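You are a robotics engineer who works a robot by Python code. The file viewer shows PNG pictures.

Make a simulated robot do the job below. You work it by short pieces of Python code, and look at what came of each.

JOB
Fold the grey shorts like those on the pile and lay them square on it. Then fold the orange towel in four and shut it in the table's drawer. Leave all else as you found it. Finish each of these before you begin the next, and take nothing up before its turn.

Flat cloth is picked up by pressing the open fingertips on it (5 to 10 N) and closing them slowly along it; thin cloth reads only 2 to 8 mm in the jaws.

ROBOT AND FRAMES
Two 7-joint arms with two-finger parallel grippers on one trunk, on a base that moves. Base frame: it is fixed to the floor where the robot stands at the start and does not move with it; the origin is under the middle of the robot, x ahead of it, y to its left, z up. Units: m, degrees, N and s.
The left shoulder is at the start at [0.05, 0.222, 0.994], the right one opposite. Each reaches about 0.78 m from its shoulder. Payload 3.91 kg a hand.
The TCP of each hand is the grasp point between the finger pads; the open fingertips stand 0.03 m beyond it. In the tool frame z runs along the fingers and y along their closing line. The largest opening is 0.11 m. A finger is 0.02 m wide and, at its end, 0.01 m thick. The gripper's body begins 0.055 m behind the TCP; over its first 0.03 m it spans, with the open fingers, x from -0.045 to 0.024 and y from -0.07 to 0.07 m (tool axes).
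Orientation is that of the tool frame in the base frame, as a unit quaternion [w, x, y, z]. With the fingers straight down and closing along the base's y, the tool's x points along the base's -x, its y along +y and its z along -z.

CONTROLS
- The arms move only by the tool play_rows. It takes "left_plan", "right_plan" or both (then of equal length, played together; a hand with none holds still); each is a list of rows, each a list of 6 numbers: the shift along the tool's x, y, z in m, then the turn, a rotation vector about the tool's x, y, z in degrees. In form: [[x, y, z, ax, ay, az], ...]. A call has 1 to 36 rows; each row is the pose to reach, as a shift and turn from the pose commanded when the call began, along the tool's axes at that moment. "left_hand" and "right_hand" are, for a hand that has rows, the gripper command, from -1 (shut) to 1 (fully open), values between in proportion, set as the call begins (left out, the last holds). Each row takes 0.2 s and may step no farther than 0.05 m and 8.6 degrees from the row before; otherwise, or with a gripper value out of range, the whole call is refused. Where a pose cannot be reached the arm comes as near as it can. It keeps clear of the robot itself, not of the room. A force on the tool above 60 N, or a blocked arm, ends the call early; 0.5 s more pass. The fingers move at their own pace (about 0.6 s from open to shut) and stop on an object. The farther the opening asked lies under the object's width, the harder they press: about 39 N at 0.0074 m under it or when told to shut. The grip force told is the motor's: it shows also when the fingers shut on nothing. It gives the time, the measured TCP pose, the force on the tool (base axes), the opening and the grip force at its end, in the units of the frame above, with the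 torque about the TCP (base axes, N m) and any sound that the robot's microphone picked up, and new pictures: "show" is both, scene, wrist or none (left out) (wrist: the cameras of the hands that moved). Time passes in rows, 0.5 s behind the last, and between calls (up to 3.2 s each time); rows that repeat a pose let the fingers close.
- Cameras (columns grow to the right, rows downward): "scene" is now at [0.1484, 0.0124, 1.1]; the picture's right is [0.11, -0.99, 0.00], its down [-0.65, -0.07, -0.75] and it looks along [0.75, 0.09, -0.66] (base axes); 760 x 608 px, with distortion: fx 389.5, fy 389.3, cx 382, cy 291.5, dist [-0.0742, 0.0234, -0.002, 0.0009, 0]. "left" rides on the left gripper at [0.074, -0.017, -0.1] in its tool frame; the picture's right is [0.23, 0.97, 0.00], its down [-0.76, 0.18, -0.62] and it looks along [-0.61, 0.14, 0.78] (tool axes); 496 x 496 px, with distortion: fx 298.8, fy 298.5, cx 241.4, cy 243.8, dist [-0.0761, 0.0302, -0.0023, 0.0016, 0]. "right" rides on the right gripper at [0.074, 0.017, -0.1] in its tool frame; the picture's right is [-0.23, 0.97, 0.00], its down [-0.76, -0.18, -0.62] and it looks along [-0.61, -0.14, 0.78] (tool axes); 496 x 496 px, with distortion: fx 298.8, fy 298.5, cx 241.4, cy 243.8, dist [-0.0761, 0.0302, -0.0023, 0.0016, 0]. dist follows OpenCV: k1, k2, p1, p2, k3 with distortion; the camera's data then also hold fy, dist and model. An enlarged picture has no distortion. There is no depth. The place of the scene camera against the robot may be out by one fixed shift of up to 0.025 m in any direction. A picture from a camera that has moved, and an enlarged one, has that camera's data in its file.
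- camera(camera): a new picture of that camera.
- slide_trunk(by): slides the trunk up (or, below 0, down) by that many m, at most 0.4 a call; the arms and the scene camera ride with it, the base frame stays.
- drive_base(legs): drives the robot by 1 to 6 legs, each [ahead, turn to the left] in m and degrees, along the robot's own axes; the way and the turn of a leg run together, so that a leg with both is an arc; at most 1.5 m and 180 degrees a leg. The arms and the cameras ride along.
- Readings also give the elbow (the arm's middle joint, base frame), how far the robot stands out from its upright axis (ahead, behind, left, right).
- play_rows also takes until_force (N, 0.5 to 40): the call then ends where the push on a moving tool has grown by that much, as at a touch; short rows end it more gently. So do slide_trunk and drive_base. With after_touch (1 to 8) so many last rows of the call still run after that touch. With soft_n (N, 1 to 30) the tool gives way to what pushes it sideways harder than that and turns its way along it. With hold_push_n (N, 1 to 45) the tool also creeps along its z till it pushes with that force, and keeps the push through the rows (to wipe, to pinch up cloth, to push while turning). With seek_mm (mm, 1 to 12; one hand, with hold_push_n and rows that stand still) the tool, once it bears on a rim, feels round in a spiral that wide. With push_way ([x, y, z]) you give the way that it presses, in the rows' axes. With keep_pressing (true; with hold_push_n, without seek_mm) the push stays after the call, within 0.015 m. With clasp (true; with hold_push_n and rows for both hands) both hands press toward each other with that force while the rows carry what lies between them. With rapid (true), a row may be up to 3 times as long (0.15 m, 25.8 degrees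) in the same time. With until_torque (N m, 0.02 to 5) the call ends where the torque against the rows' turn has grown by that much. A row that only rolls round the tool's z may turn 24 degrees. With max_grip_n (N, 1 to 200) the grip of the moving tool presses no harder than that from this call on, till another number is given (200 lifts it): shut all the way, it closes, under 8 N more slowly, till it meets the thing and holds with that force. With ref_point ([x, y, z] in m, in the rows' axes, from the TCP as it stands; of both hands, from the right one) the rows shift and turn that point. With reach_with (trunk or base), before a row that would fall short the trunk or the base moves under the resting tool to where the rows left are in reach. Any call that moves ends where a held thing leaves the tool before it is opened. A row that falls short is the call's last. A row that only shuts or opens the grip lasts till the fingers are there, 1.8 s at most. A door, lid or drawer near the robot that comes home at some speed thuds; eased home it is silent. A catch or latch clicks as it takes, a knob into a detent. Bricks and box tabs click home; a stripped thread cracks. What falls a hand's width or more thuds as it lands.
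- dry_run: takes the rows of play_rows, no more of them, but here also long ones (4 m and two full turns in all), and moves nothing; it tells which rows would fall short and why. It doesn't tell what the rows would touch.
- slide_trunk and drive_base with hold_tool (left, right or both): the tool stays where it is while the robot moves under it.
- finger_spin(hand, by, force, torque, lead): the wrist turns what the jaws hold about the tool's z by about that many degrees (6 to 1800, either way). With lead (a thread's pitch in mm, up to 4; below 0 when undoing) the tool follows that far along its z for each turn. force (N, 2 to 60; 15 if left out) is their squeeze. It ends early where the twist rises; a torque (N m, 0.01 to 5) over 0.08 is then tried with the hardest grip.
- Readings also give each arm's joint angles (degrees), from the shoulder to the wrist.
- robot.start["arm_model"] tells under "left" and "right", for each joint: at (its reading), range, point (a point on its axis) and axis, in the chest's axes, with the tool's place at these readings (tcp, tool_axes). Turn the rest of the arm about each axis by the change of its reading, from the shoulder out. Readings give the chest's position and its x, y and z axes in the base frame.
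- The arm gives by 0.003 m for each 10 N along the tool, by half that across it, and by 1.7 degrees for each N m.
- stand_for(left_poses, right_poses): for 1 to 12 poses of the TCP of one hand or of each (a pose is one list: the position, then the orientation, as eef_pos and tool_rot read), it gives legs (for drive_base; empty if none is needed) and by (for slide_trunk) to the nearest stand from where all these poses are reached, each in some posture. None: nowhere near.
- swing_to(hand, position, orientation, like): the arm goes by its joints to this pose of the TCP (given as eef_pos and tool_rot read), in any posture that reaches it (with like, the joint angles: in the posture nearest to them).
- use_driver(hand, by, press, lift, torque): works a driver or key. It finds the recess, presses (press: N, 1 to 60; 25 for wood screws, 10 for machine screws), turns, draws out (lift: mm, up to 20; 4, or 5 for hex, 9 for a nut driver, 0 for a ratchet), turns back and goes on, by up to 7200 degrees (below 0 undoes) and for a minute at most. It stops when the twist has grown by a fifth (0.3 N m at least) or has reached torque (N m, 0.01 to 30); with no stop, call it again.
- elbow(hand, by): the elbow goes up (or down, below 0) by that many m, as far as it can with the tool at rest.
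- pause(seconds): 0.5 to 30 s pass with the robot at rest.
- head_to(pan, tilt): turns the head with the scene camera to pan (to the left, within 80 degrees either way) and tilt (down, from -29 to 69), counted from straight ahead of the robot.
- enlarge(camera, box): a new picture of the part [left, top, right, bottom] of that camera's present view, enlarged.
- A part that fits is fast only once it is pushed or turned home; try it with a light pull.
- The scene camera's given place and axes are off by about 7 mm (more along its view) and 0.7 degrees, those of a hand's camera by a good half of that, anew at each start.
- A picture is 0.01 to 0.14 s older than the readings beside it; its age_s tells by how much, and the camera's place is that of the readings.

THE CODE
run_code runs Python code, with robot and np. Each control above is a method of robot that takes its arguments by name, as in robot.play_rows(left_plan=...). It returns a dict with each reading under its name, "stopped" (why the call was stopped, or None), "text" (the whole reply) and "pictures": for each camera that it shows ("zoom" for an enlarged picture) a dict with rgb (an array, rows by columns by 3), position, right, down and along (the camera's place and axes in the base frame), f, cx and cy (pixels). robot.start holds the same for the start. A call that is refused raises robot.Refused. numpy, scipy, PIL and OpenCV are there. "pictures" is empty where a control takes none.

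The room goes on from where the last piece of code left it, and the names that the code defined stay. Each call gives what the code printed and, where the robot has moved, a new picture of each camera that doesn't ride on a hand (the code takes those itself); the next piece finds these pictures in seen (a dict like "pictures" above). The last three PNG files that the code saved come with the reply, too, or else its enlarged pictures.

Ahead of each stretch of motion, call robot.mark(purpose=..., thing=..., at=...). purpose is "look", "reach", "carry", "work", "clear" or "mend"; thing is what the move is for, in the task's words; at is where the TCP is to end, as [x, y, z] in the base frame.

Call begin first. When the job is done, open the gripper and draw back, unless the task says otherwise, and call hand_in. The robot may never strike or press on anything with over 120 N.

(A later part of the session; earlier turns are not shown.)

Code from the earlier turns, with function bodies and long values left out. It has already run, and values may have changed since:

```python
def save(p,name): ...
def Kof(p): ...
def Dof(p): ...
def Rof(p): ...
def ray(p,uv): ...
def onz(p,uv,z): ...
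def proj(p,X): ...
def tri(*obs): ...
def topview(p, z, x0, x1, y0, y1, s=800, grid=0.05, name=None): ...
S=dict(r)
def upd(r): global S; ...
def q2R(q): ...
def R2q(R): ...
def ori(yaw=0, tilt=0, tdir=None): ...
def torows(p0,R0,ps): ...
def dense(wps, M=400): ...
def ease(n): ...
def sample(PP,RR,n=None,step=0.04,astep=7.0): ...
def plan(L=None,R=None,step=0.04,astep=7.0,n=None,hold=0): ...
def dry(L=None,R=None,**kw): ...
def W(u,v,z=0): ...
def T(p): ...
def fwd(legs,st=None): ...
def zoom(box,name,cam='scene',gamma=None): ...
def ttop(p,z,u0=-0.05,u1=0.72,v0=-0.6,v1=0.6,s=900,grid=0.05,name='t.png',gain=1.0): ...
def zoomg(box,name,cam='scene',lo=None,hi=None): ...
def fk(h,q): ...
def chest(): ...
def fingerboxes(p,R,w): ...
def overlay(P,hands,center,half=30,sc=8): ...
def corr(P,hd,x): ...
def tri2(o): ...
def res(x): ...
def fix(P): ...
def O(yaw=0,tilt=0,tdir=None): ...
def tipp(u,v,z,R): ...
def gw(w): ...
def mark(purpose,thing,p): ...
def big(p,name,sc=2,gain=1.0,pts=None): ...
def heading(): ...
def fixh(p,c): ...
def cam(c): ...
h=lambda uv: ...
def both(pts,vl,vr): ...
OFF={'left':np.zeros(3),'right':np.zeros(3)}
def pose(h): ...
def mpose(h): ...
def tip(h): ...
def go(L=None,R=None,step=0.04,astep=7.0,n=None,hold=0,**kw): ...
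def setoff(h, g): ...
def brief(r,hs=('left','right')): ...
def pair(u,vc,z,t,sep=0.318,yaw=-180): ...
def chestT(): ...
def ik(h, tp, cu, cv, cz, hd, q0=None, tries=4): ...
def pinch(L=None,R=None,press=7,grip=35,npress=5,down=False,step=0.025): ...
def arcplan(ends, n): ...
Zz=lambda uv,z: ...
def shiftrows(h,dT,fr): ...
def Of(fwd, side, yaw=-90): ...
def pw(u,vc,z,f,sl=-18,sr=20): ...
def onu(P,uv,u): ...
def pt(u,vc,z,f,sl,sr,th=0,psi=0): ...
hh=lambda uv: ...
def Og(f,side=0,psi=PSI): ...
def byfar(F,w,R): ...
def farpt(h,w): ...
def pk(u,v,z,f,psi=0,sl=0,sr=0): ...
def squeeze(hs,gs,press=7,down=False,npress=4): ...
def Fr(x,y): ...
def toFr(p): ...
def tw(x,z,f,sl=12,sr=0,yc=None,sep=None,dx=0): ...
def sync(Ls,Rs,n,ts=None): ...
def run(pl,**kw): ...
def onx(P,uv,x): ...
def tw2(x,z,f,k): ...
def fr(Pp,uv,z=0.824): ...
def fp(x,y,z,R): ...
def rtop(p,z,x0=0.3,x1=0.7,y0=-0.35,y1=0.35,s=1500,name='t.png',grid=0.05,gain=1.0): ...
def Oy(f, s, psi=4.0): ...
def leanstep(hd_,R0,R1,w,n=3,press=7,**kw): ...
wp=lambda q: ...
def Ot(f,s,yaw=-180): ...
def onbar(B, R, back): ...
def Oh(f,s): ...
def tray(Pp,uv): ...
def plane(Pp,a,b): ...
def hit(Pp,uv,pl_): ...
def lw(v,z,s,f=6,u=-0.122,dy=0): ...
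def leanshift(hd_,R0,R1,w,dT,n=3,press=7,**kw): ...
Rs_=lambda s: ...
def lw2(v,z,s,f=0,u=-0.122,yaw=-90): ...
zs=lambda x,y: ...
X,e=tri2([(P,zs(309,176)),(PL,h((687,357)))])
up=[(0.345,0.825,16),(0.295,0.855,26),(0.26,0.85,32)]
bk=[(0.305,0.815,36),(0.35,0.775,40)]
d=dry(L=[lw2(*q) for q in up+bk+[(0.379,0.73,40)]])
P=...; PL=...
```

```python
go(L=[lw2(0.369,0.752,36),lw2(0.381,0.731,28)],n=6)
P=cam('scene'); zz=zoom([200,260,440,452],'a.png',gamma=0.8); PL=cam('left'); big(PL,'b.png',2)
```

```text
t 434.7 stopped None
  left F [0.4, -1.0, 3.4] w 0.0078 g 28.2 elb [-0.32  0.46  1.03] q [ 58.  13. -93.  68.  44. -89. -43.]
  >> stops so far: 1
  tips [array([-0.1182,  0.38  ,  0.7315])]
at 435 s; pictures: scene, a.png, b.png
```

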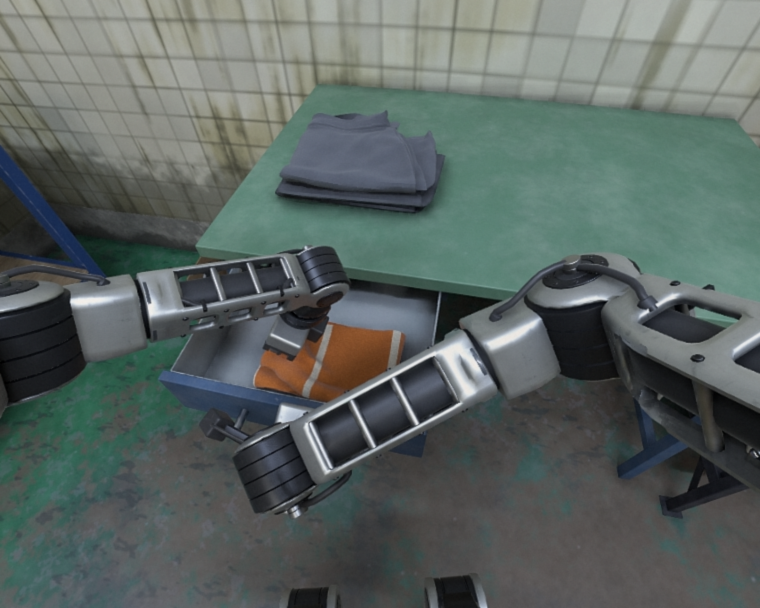

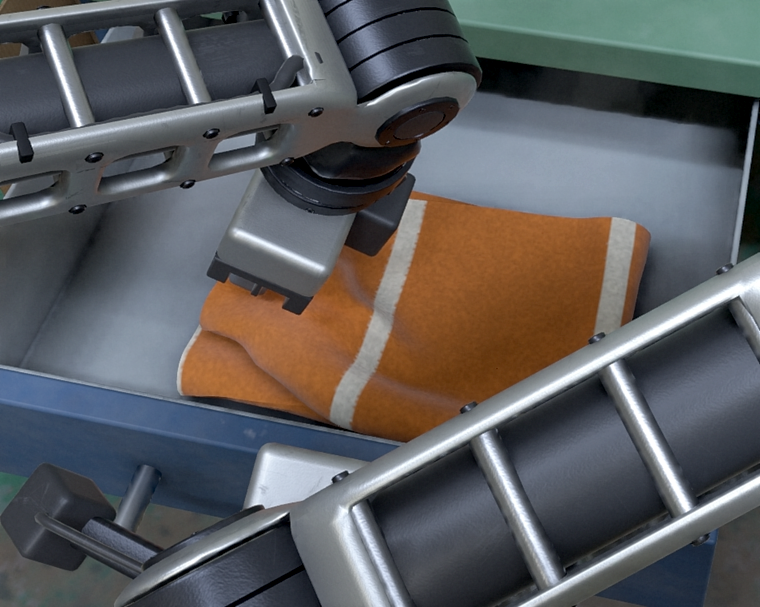

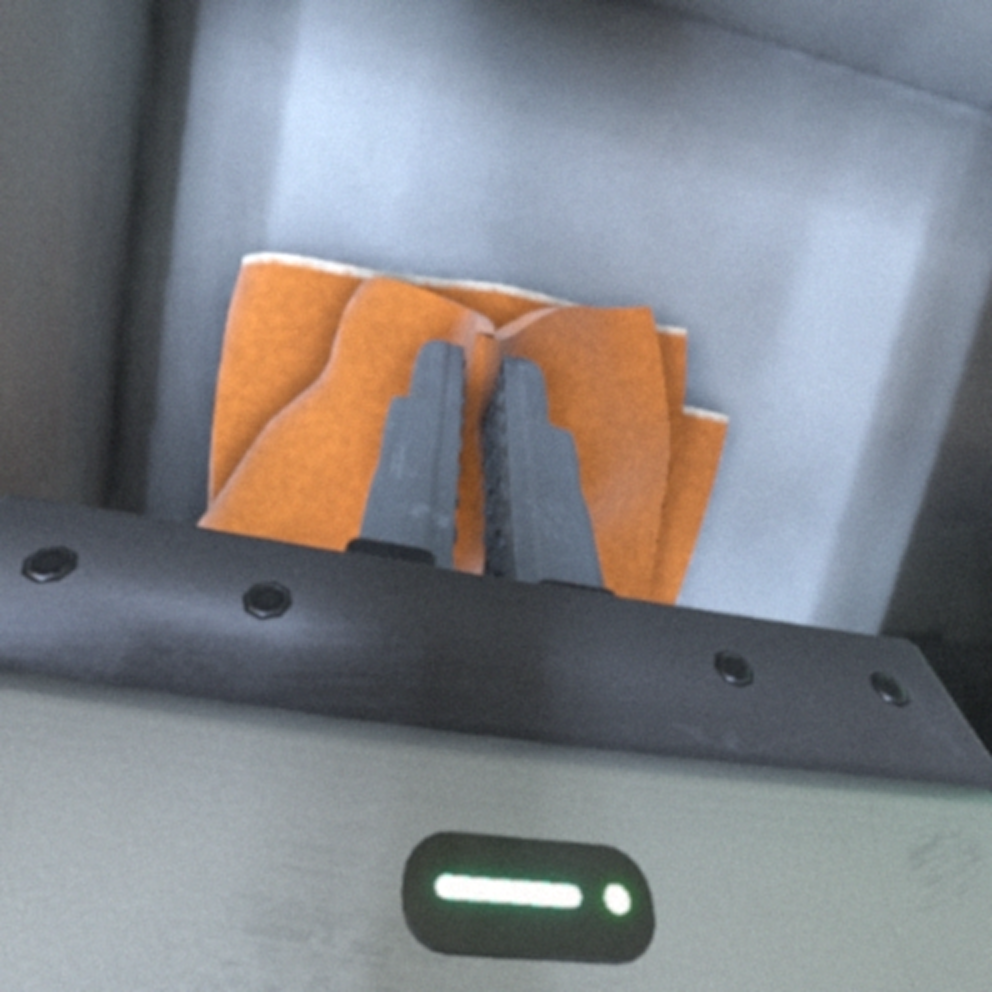

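```python
go(L=[lw2(0.381,0.719,14,u=-0.124)],n=3)
rows=shiftrows('left',[-0.005,0,0],[0.3,0.6,0.9,1,1])
r=upd(robot.play_rows(left_plan=rows,left_hand=gw(0.056),hold_push_n=3)); brief(r,['left']); print(tip('left'))
OFF['left']=np.zeros(3)
mark('clear','folded towel',lw2(0.39,0.79,6)[0])
go(L=[lw2(0.382,0.745,12,u=-0.127),lw2(0.39,0.795,6,u=-0.125)],n=5)
P=cam('scene'); zz=zoom([200,260,440,452],'a.png',gamma=0.8); PL=cam('left'); big(PL,'b.png',2)
```

```text
t 435.8 stopped None
  left F [0.2, -1.4, 8.4] w 0.0078 g 28.2 elb [-0.34  0.49  1.03] q [ 57.  20. -87.  70.  52. -80. -50.]
  >> stops so far: 1
  tips [array([-0.1203,  0.3811,  0.7206])]
t 436.9 stopped None
  left F [0.0, 0.6, 4.1] w 0.0554 g 0.1 elb [-0.34  0.49  1.03] q [ 56.  21. -87.  72.  51. -81. -48.]
  >> stops so far: 1
[-0.1262  0.3811  0.7208]
t 438.3 stopped None
  left F [0.3, 0.3, -0.9] w 0.0558 g 0.1 elb [-0.36  0.53  1.06] q [ 61.  29. -80.  83.  61. -86. -53.]
  >> stops so far: 1
  tips [array([-0.1217,  0.39  ,  0.795 ])]
at 438 s; pictures: scene, a.png, b.png
```

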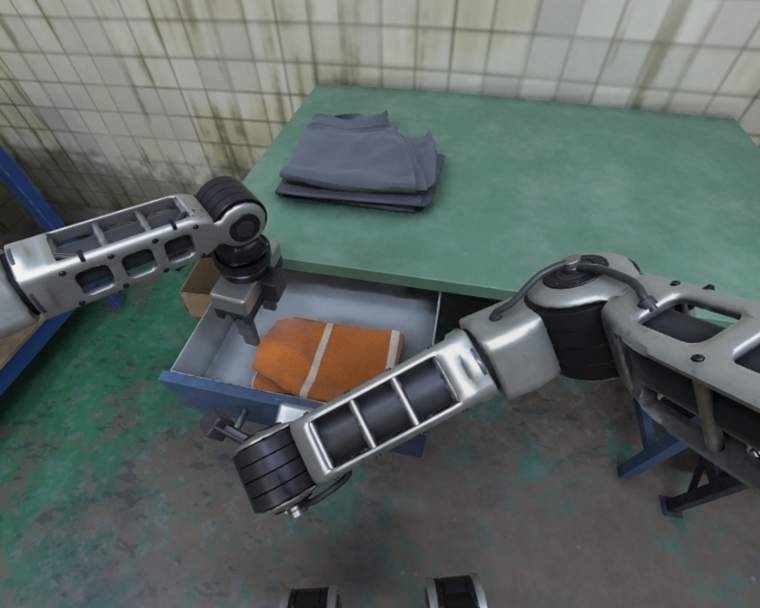

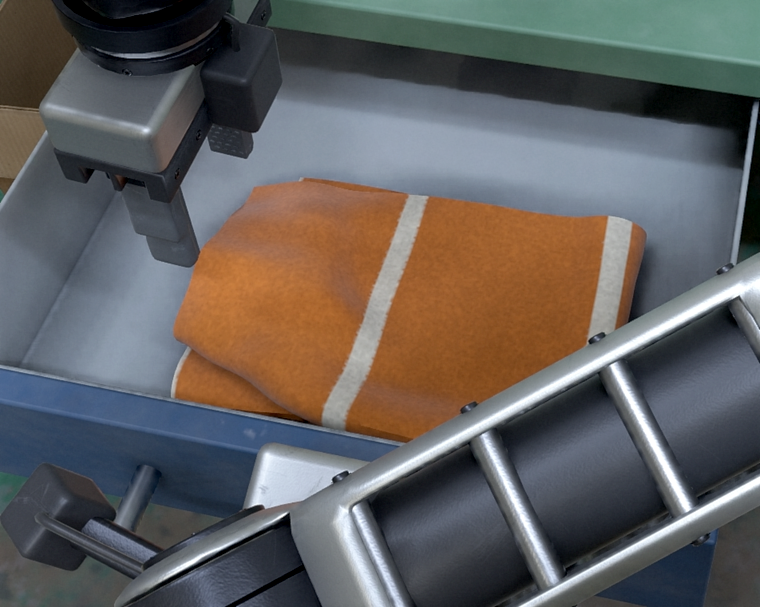

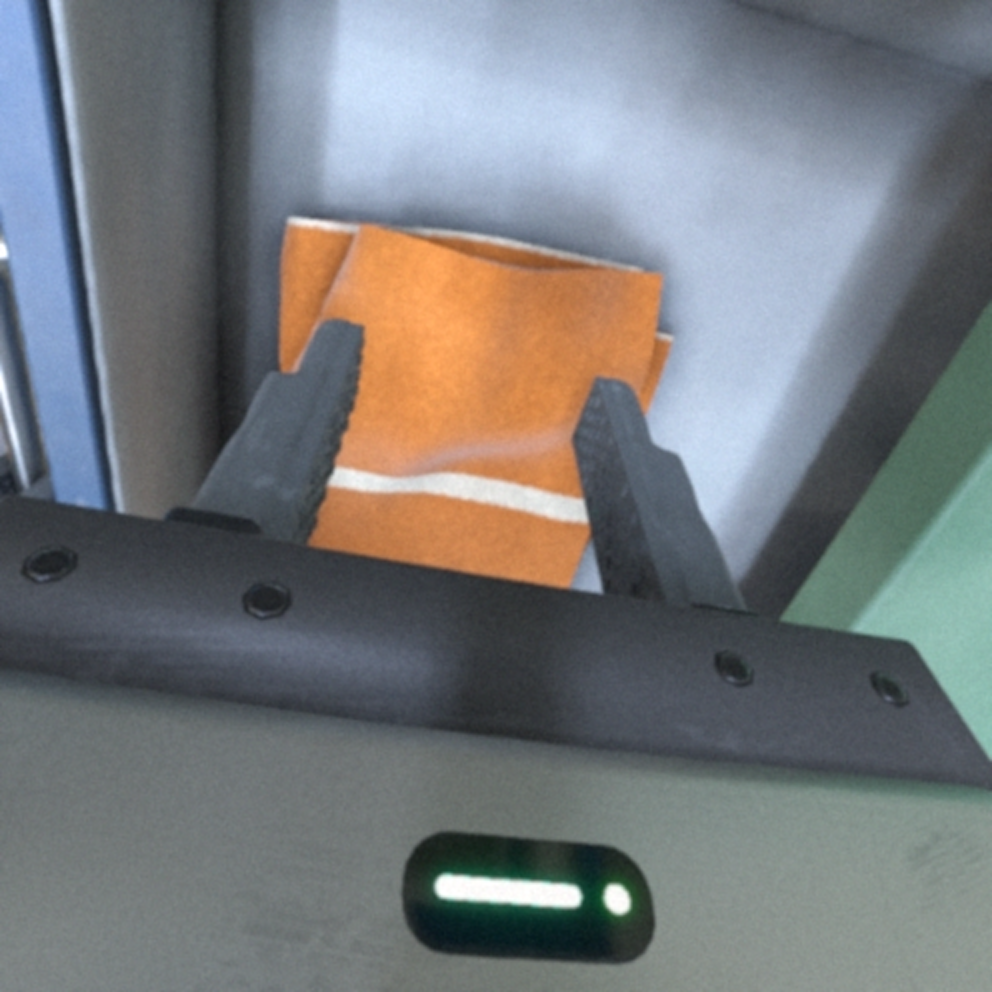

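```python
zz=zoom([125,70,345,290],'a.png','left',gamma=0.9)
zz=zoom([240,320,330,405],'b.png',gamma=0.8)
ttop(PL,0.72,u0=-0.23,u1=-0.01,v0=0.24,v1=0.46,s=4000,grid=0.01,name='c.png')
X,e=tri2([(P,zs(175,337)),(PL,h((362,225)))]); print('top near corner',T(X),e)
X,e=tri2([(P,zs(254,187)),(PL,h((661,273)))]); print('top far corner',T(X),e)
X,e=tri2([(P,zs(173,397)),(PL,h((290,218)))]); print('low near corner',T(X),e)
X,e=tri2([(P,zs(302,179)),(PL,h((671,337)))]); print('lowest far corner',T(X),e)
```

```text
top near corner [-0.16    0.4082  0.7214] [-2.4156  1.4554  5.5692  7.146 ]
top far corner [-0.0476  0.4088  0.6985] [-1.2915  1.816   4.9858  4.3915]
low near corner [-0.1868  0.4033  0.708 ] [-2.9082  1.5193  6.2213  7.963 ]
lowest far corner [-0.0334  0.3843  0.6937] [-0.9208  1.6236  4.1539  3.1972]
at 438 s; pictures: a.png, b.png, c.png
```

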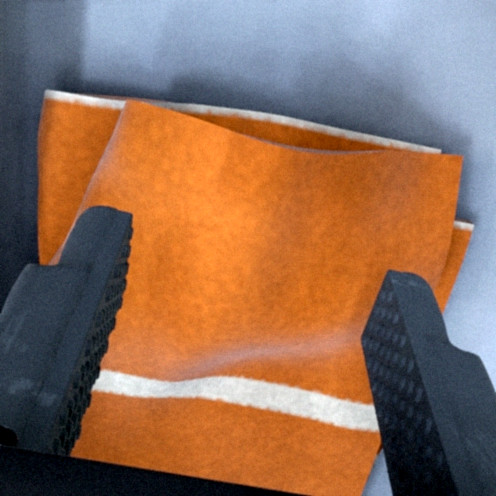

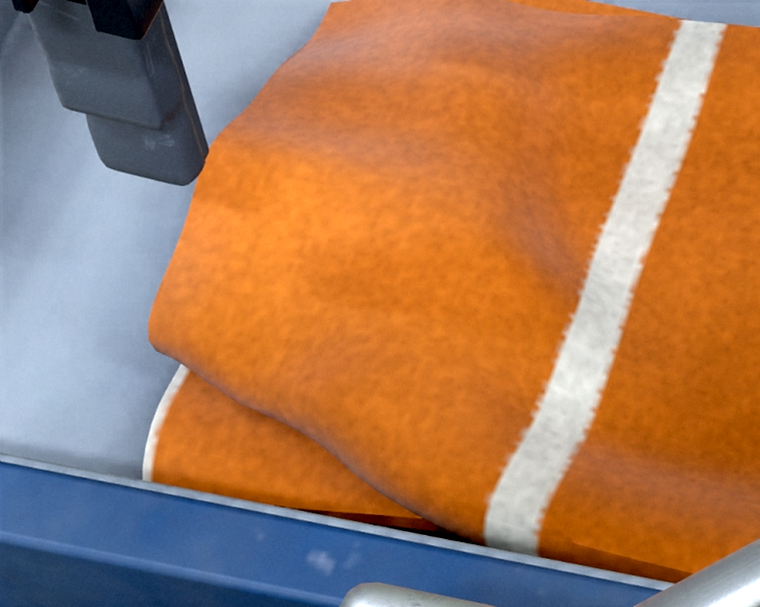

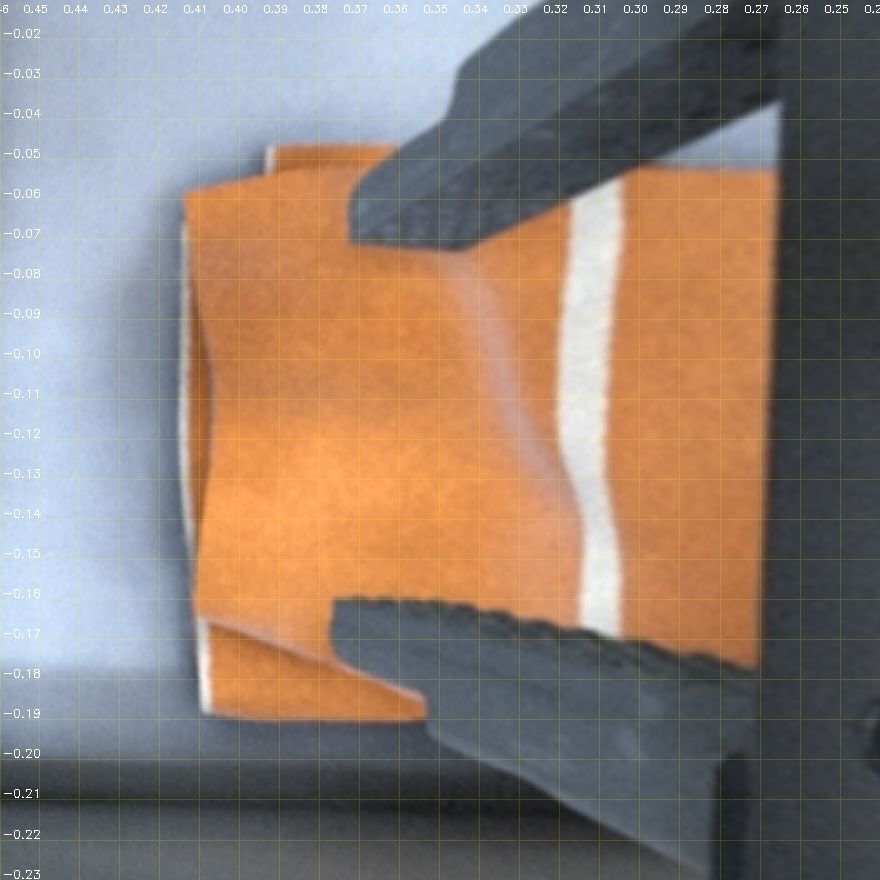

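```python
pre=[lw2(0.394,0.785,3,3,u=-0.118,yaw=-135),lw(0.397,0.755,0,3,-0.112,0)]
g=lw(0.397,0.7185,0,3,-0.112,0)
d=dry(L=pre+[g,lw(0.385,0.76,-5,3,-0.112),lw(0.35,0.81,-5,3,-0.112)],astep=8.3)
if 'every row' in d['text']:
    mark('mend','folded towel: free the turned-under corner',g[0])
    go(L=pre,left_hand=gw(0.046),astep=8.3)
    PL=cam('left'); big(PL,'b.png',2,1.0,fingerboxes(*g,0.046))
```

```text
every row is in reach
t 441.5 stopped None
  left F [-0.8, -0.6, 1.2] w 0.0456 g 0.1 elb [-0.35  0.54  1.07] q [  63.   30.  -89.   76.   69.  -70. -147.]
  >> stops so far: 1
  tips [array([-0.1081,  0.3967,  0.7545])]
at 441 s; pictures: scene, b.png
```

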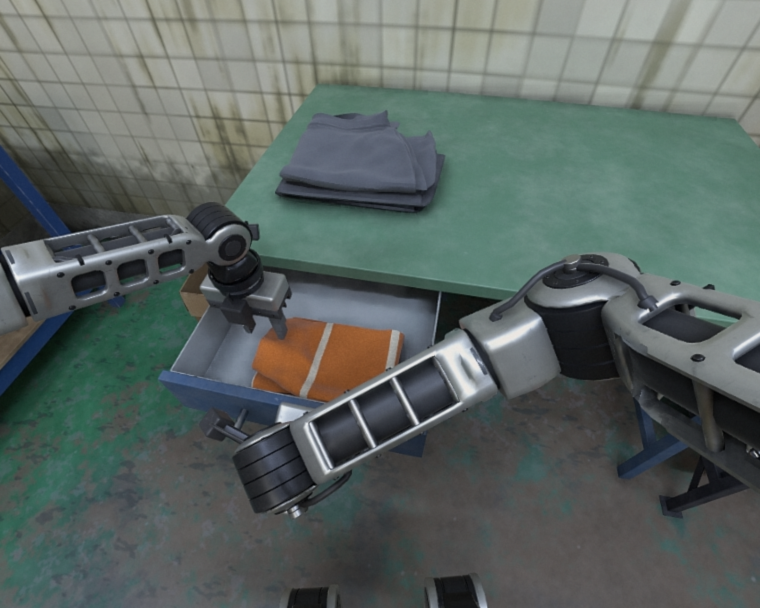

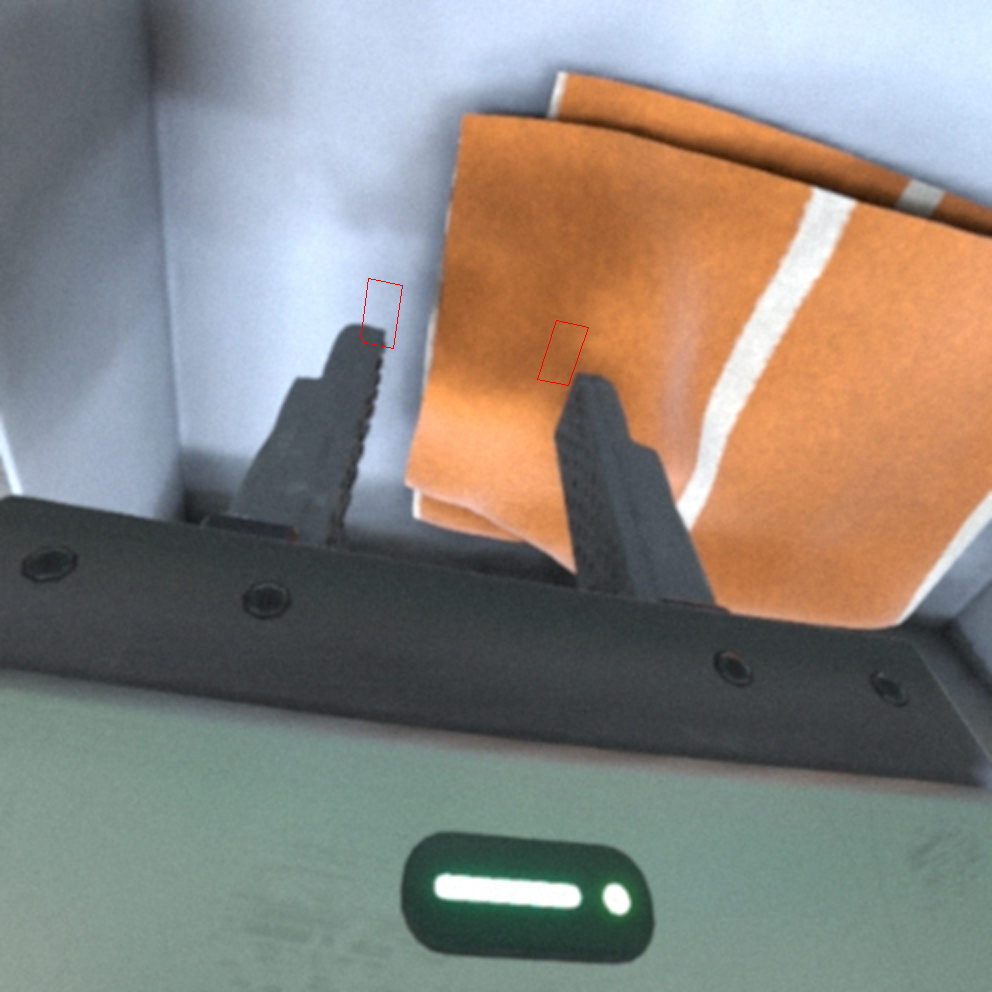

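```python
U0=-0.113
go(L=[lw(0.394,0.719,0,6,U0)],n=3)
go(L=[lw(0.386,0.719,0,6,U0)],n=3,left_hand=gw(0.026))
go(L=[lw(0.380,0.719,0,6,U0)],n=2,hold=1,left_hand=-1,max_grip_n=200)
PL=cam('left'); big(PL,'a.png',2)
if S['left_gripper_width']>0.0018:
    go(L=[lw(0.377,0.745,0,6,U0),lw(0.355,0.795,0,6,U0)],step=0.025)
    PL=cam('left'); big(PL,'b.png',2); P=cam('scene'); zz=zoom([200,260,440,452],'c.png',gamma=0.8)
```

```text
t 442.5 stopped None
  left F [1.1, 0.7, 2.1] w 0.0456 g 0.0 elb [-0.36  0.53  1.05] q [  59.   29.  -90.   74.   64.  -63. -146.]
  >> stops so far: 1
  tips [array([-0.1094,  0.3941,  0.7192])]
t 443.6 stopped None
  left F [1.6, 0.7, 2.5] w 0.0257 g 0.1 elb [-0.36  0.53  1.05] q [  59.   29.  -90.   74.   63.  -64. -145.]
  >> stops so far: 1
  tips [array([-0.1092,  0.3863,  0.719 ])]
t 444.9 stopped None
  left F [0.6, 1.2, 2.6] w 0.0109 g 36.6 elb [-0.36  0.53  1.05] q [  59.   28.  -90.   74.   63.  -64. -144.]
  >> stops so far: 1
  tips [array([-0.1097,  0.3795,  0.7196])]
t 446.2 stopped None
  left F [-0.2, -1.0, 0.4] w 0.0109 g 36.2 elb [-0.35  0.54  1.08] q [  66.   30.  -89.   86.   65.  -73. -137.]
  >> stops so far: 1
  tips [array([-0.1105,  0.3556,  0.7943])]
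at 446 s; pictures: scene, a.png, b.png, c.png
```

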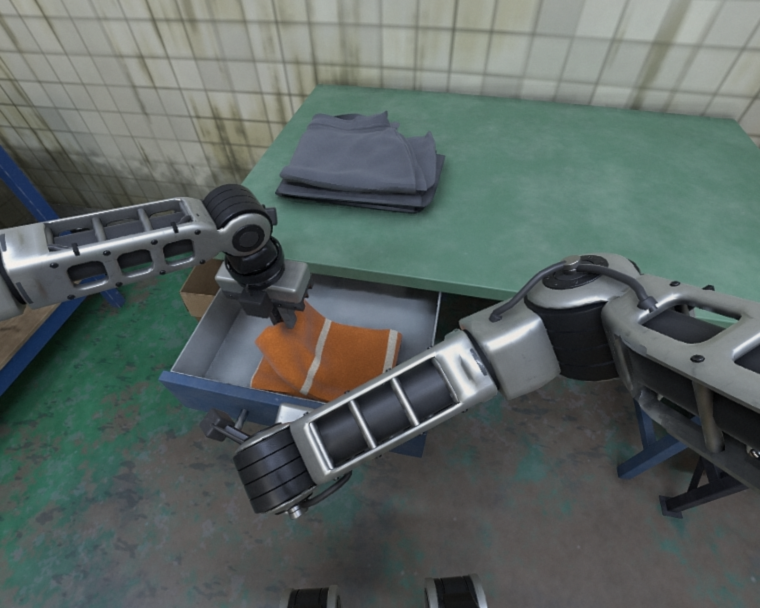

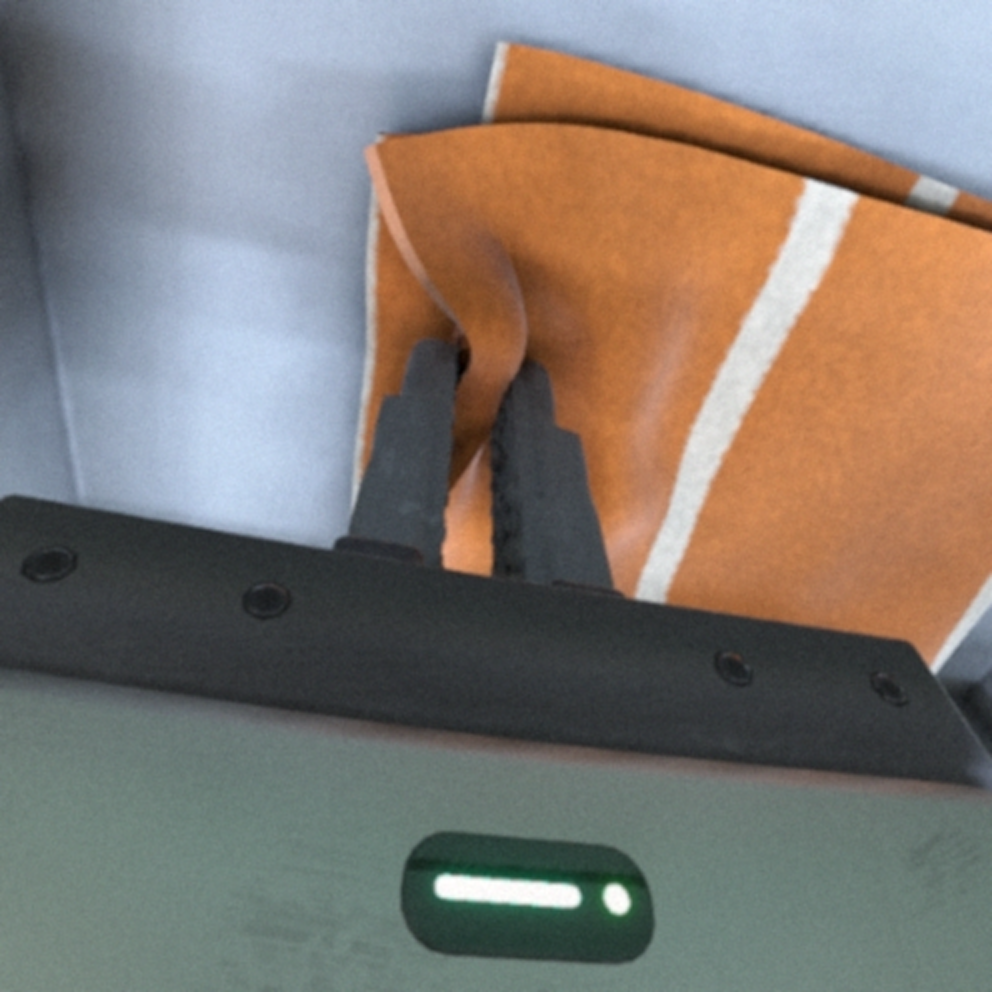

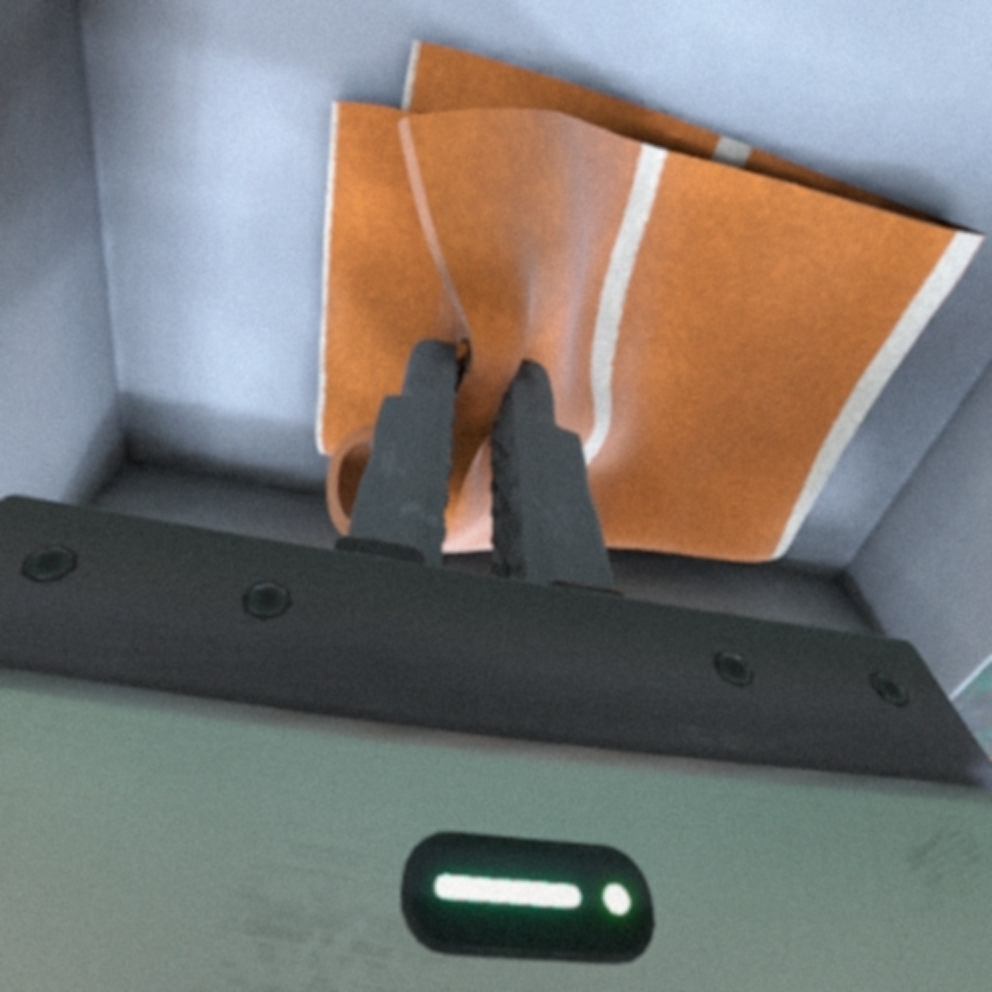

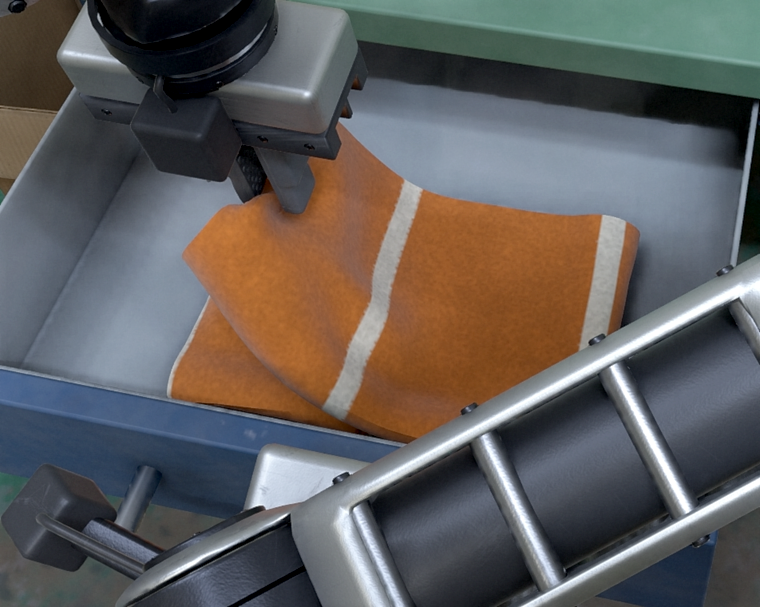

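```python
zz=zoom([140,150,270,280],'a.png','left',gamma=0.7)
zz=zoom([150,30,300,180],'b.png','left',gamma=0.9)
zz=zoom([240,300,340,400],'c.png',gamma=0.8)
X,e=tri2([(P,zs(183,256)),(PL,h((335,505)))]); print('top near corner',T(X),e)
for uv,z in [((403,120),0.78),((403,120),0.79),((335,103),0.708),((417,42),0.703),((320,450),0.712),((652,148),0.72),((735,140),0.703)]: print(uv,T(onz(PL,h(uv),z)))
```

```text
top near corner [-0.1507  0.3853  0.7953] [-1.6361 -0.1809  5.4057 -1.3706]
(403, 120) [-0.0561  0.3816  0.78  ]
(403, 120) [-0.0558  0.3807  0.79  ]
(335, 103) [-0.057   0.4107  0.708 ]
(417, 42) [-0.0357  0.3873  0.703 ]
(320, 450) [-0.1845  0.4078  0.712 ]
(652, 148) [-0.0503  0.3086  0.72  ]
(735, 140) [-0.042   0.2765  0.703 ]
at 446 s; pictures: a.png, b.png, c.png
```

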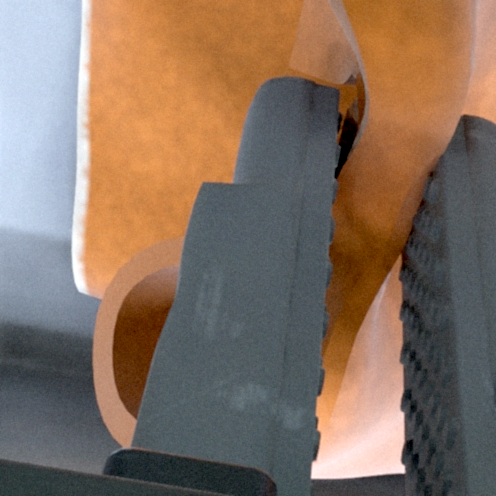

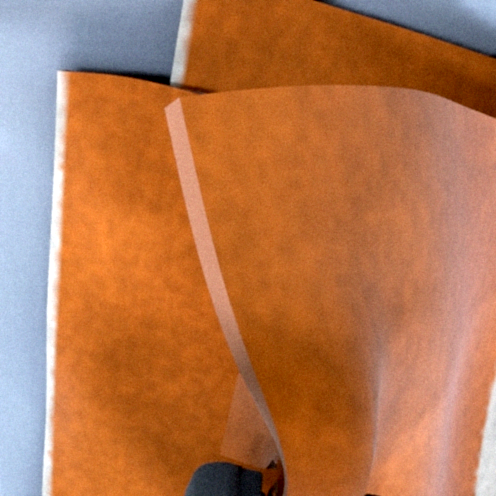

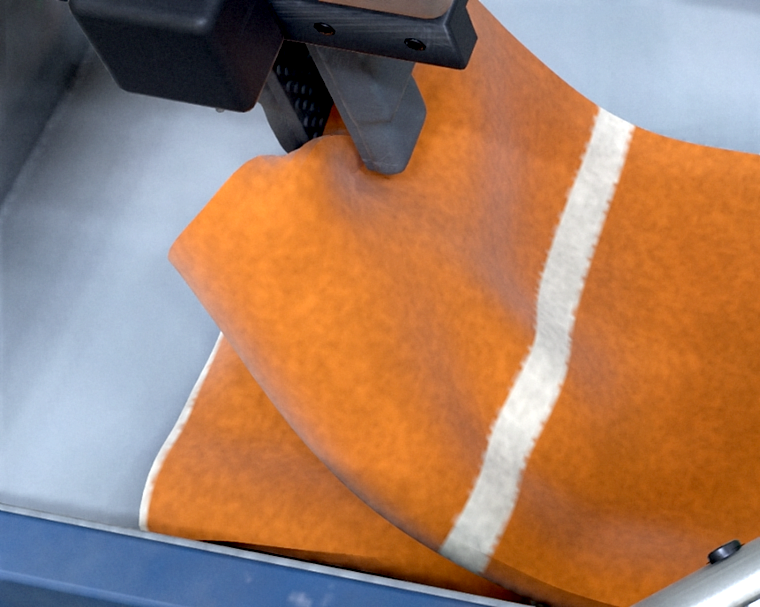

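```python
ws=[lw(0.325,0.83,-18,6,U0),lw(0.295,0.855,-35,6,U0)]
d=dry(L=ws)
if 'every row' in d['text']:
    mark('mend','folded towel: let the inner layer hang free',ws[-1][0])
    go(L=ws,step=0.025)
    PL=cam('left'); big(PL,'b.png',2); P=cam('scene'); zz=zoom([200,240,440,432],'c.png',gamma=0.8)
```

```text
every row is in reach
t 448.1 stopped None
  left F [-1.6, -1.0, -2.6] w 0.0097 g 31.4 elb [-0.38  0.56  1.06] q [  59.   36.  -73.   84.   96.  -65. -160.]
  >> stops so far: 1
  tips [array([-0.1131,  0.2951,  0.8559])]
at 448 s; pictures: scene, b.png, c.png
```

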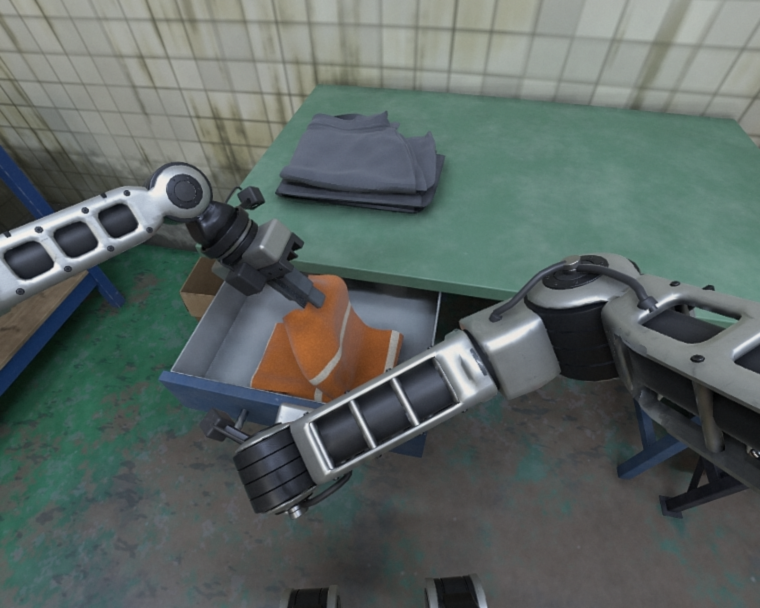

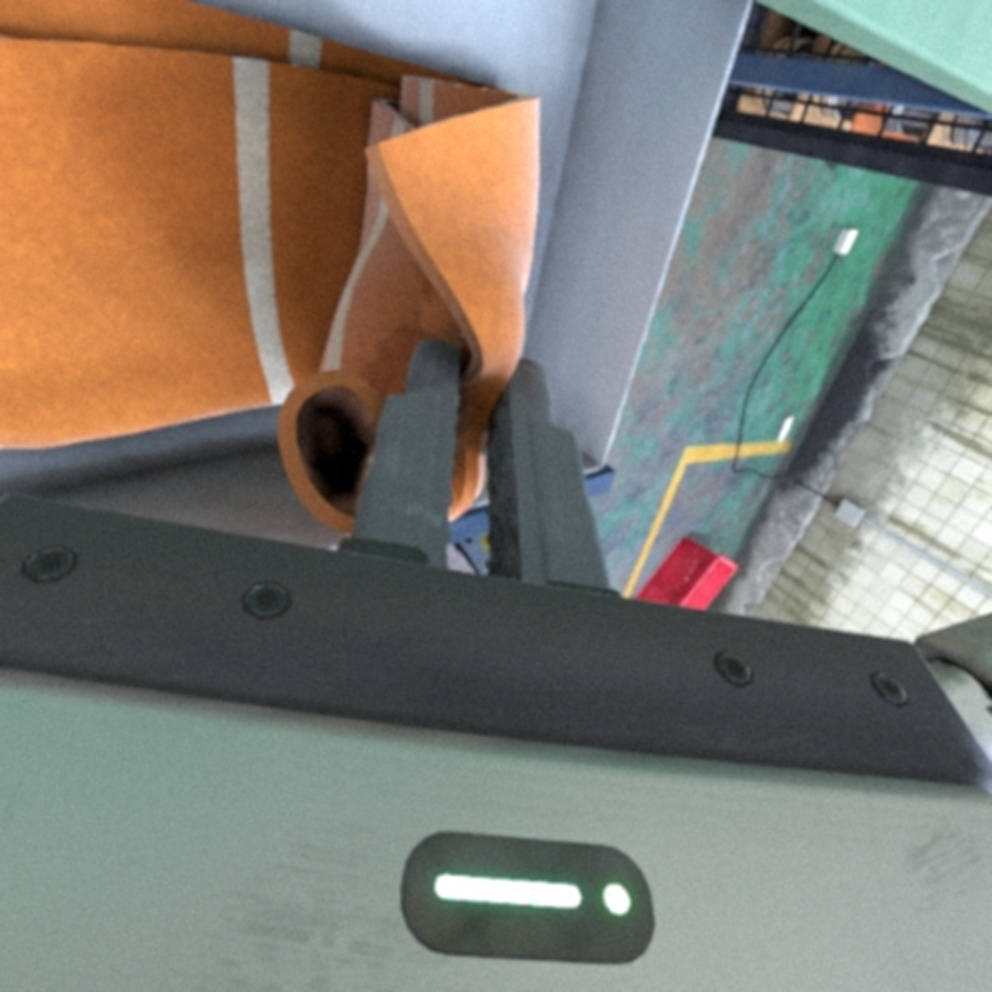

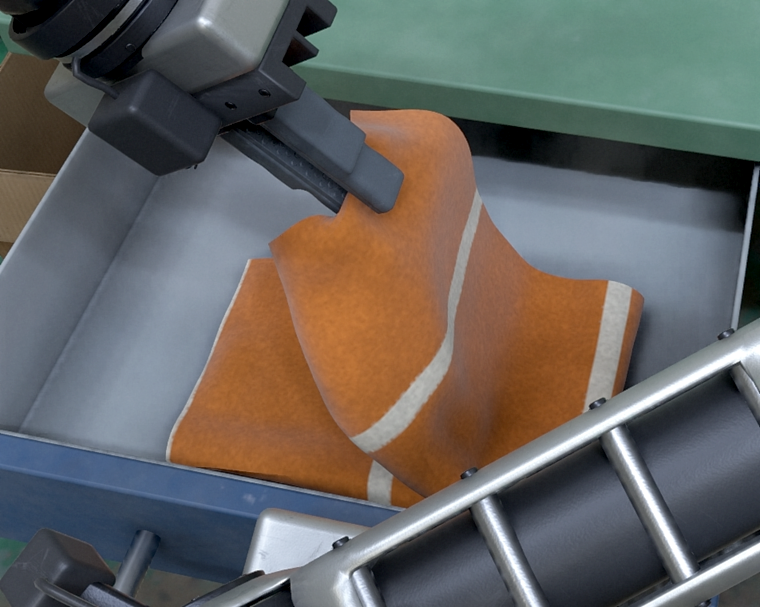

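```python
zz=zoom([150,25,290,165],'a.png','left',gamma=0.8)
zz=zoom([125,150,275,300],'b.png','left',gamma=0.7)
X,e=tri2([(P,np.array([200+270*240/760,240+246*192/607])),(PL,h((310,510)))]); print('top near corner',T(X),e)
X,e=tri2([(P,np.array([200+351*240/760,240+112*192/607])),(PL,h((372,148)))]); print('top far corner',T(X),e)
```

```text
top near corner [-0.1407  0.3335  0.85  ] [-2.0747  0.4626  5.7764 -4.8152]
top far corner [-0.0601  0.3202  0.8504] [-1.1936  0.8478  5.9096 -4.9693]
at 448 s; pictures: a.png, b.png
```

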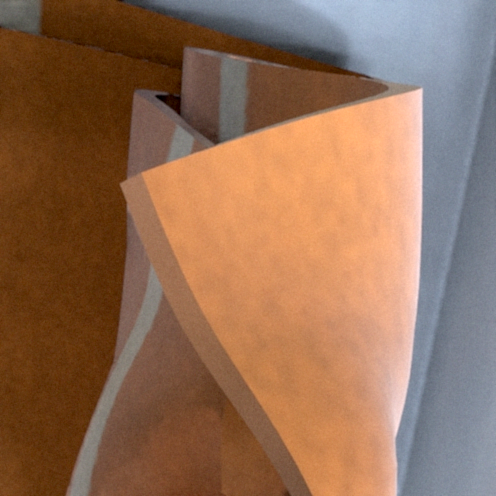

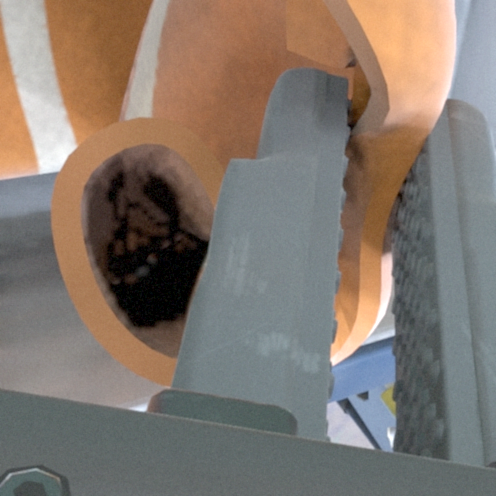

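```python
za=lambda x,y: np.array([150+(x+.5)*140/496-.5,25+(y+.5)*140/496-.5])
print('cam',T(np.array(PL['position'])))
for n,p in [('top stripe end',za(235,57)),('2nd stripe end',za(185,125)),('2nd edge low',za(135,92)),('2nd edge hi',za(215,140)),('2nd stripe near',h((333,368))),('2nd stripe mid',h((358,270)))]:
    print(n,[np.round(T(onz(PL,p,z)),3).tolist() for z in (0.74,0.76,0.78,0.80)])
X,e=tri2([(P,np.array([200+478*240/760,240+195*192/607])),(PL,za(235,57))]); print('top stripe end',T(X),e)
for uv in [(280,440),(330,372),(345,535),(378,420)]: print('loop',T(onz(PL,h(uv),0.845)))
```

```text
cam [-0.048   0.3801  0.9631]
top stripe end [[-0.051, 0.242, 0.74], [-0.051, 0.254, 0.76], [-0.051, 0.266, 0.78], [-0.05, 0.279, 0.8]]
2nd stripe end [[-0.065, 0.252, 0.74], [-0.063, 0.264, 0.76], [-0.062, 0.275, 0.78], [-0.06, 0.287, 0.8]]
2nd edge low [[-0.06, 0.264, 0.74], [-0.059, 0.275, 0.76], [-0.058, 0.285, 0.78], [-0.056, 0.295, 0.8]]
2nd edge hi [[-0.067, 0.245, 0.74], [-0.065, 0.257, 0.76], [-0.064, 0.269, 0.78], [-0.062, 0.281, 0.8]]
2nd stripe near [[-0.161, 0.28, 0.74], [-0.15, 0.289, 0.76], [-0.14, 0.298, 0.78], [-0.13, 0.307, 0.8]]
2nd stripe mid [[-0.119, 0.269, 0.74], [-0.113, 0.279, 0.76], [-0.106, 0.289, 0.78], [-0.1, 0.299, 0.8]]
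top stripe end [-0.0487  0.2666  0.784 ] [-1.2137  1.1238  4.6046 -4.1144]
loop [-0.1236  0.3406  0.845 ]
loop [-0.1084  0.328   0.845 ]
loop [-0.1586  0.324   0.845 ]
loop [-0.1238  0.3151  0.845 ]
at 448 s; pictures: none, as the robot has not moved
```

```python
ws=[lw(0.325,0.825,-18,6,-0.104),lw(0.355,0.78,-4,6,-0.102),lw(0.370,0.748,4,6,-0.108),lw(0.377,0.724,8,6,-0.118)]
br=[lw(0.387,0.727,8,6,-0.118),lw(0.396,0.733,6,6,-0.118),lw(0.40,0.76,3,6,-0.118),lw(0.40,0.82,-3,6,-0.115)]
d=dry(L=ws+br)
if 'every row' in d['text']:
    mark('mend','folded towel: lay the upper half back',ws[-1][0])
    go(L=ws,step=0.022)
    mark('clear','folded towel',br[-1][0])
    go(L=br,step=0.018,left_hand=gw(0.035))
    PL=cam('left'); big(PL,'a.png',2); P=cam('scene'); zz=zoom([200,260,440,452],'b.png',gamma=0.8)
    ttop(PL,0.715,u0=-0.24,u1=0.0,v0=0.12,v1=0.46,s=2800,grid=0.02,name='c.png')
```

```text
every row is in reach
t 450.3 stopped None
  left F [1.0, -0.9, 2.9] w 0.007 g 20.8 elb [-0.34  0.52  1.06] q [  61.   25.  -95.   77.   56.  -69. -135.]
  >> stops so far: 1
  tips [array([-0.1154,  0.3765,  0.7239])]
t 452.3 stopped None
  left F [-1.4, 0.9, 0.8] w 0.0351 g 0.1 elb [-0.37  0.57  1.1 ] q [  69.   38.  -88.   88.   72.  -72. -145.]
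  >> stops so far: 1
  tips [array([-0.1105,  0.4002,  0.8203])]
at 452 s; pictures: scene, a.png, b.png, c.png
```

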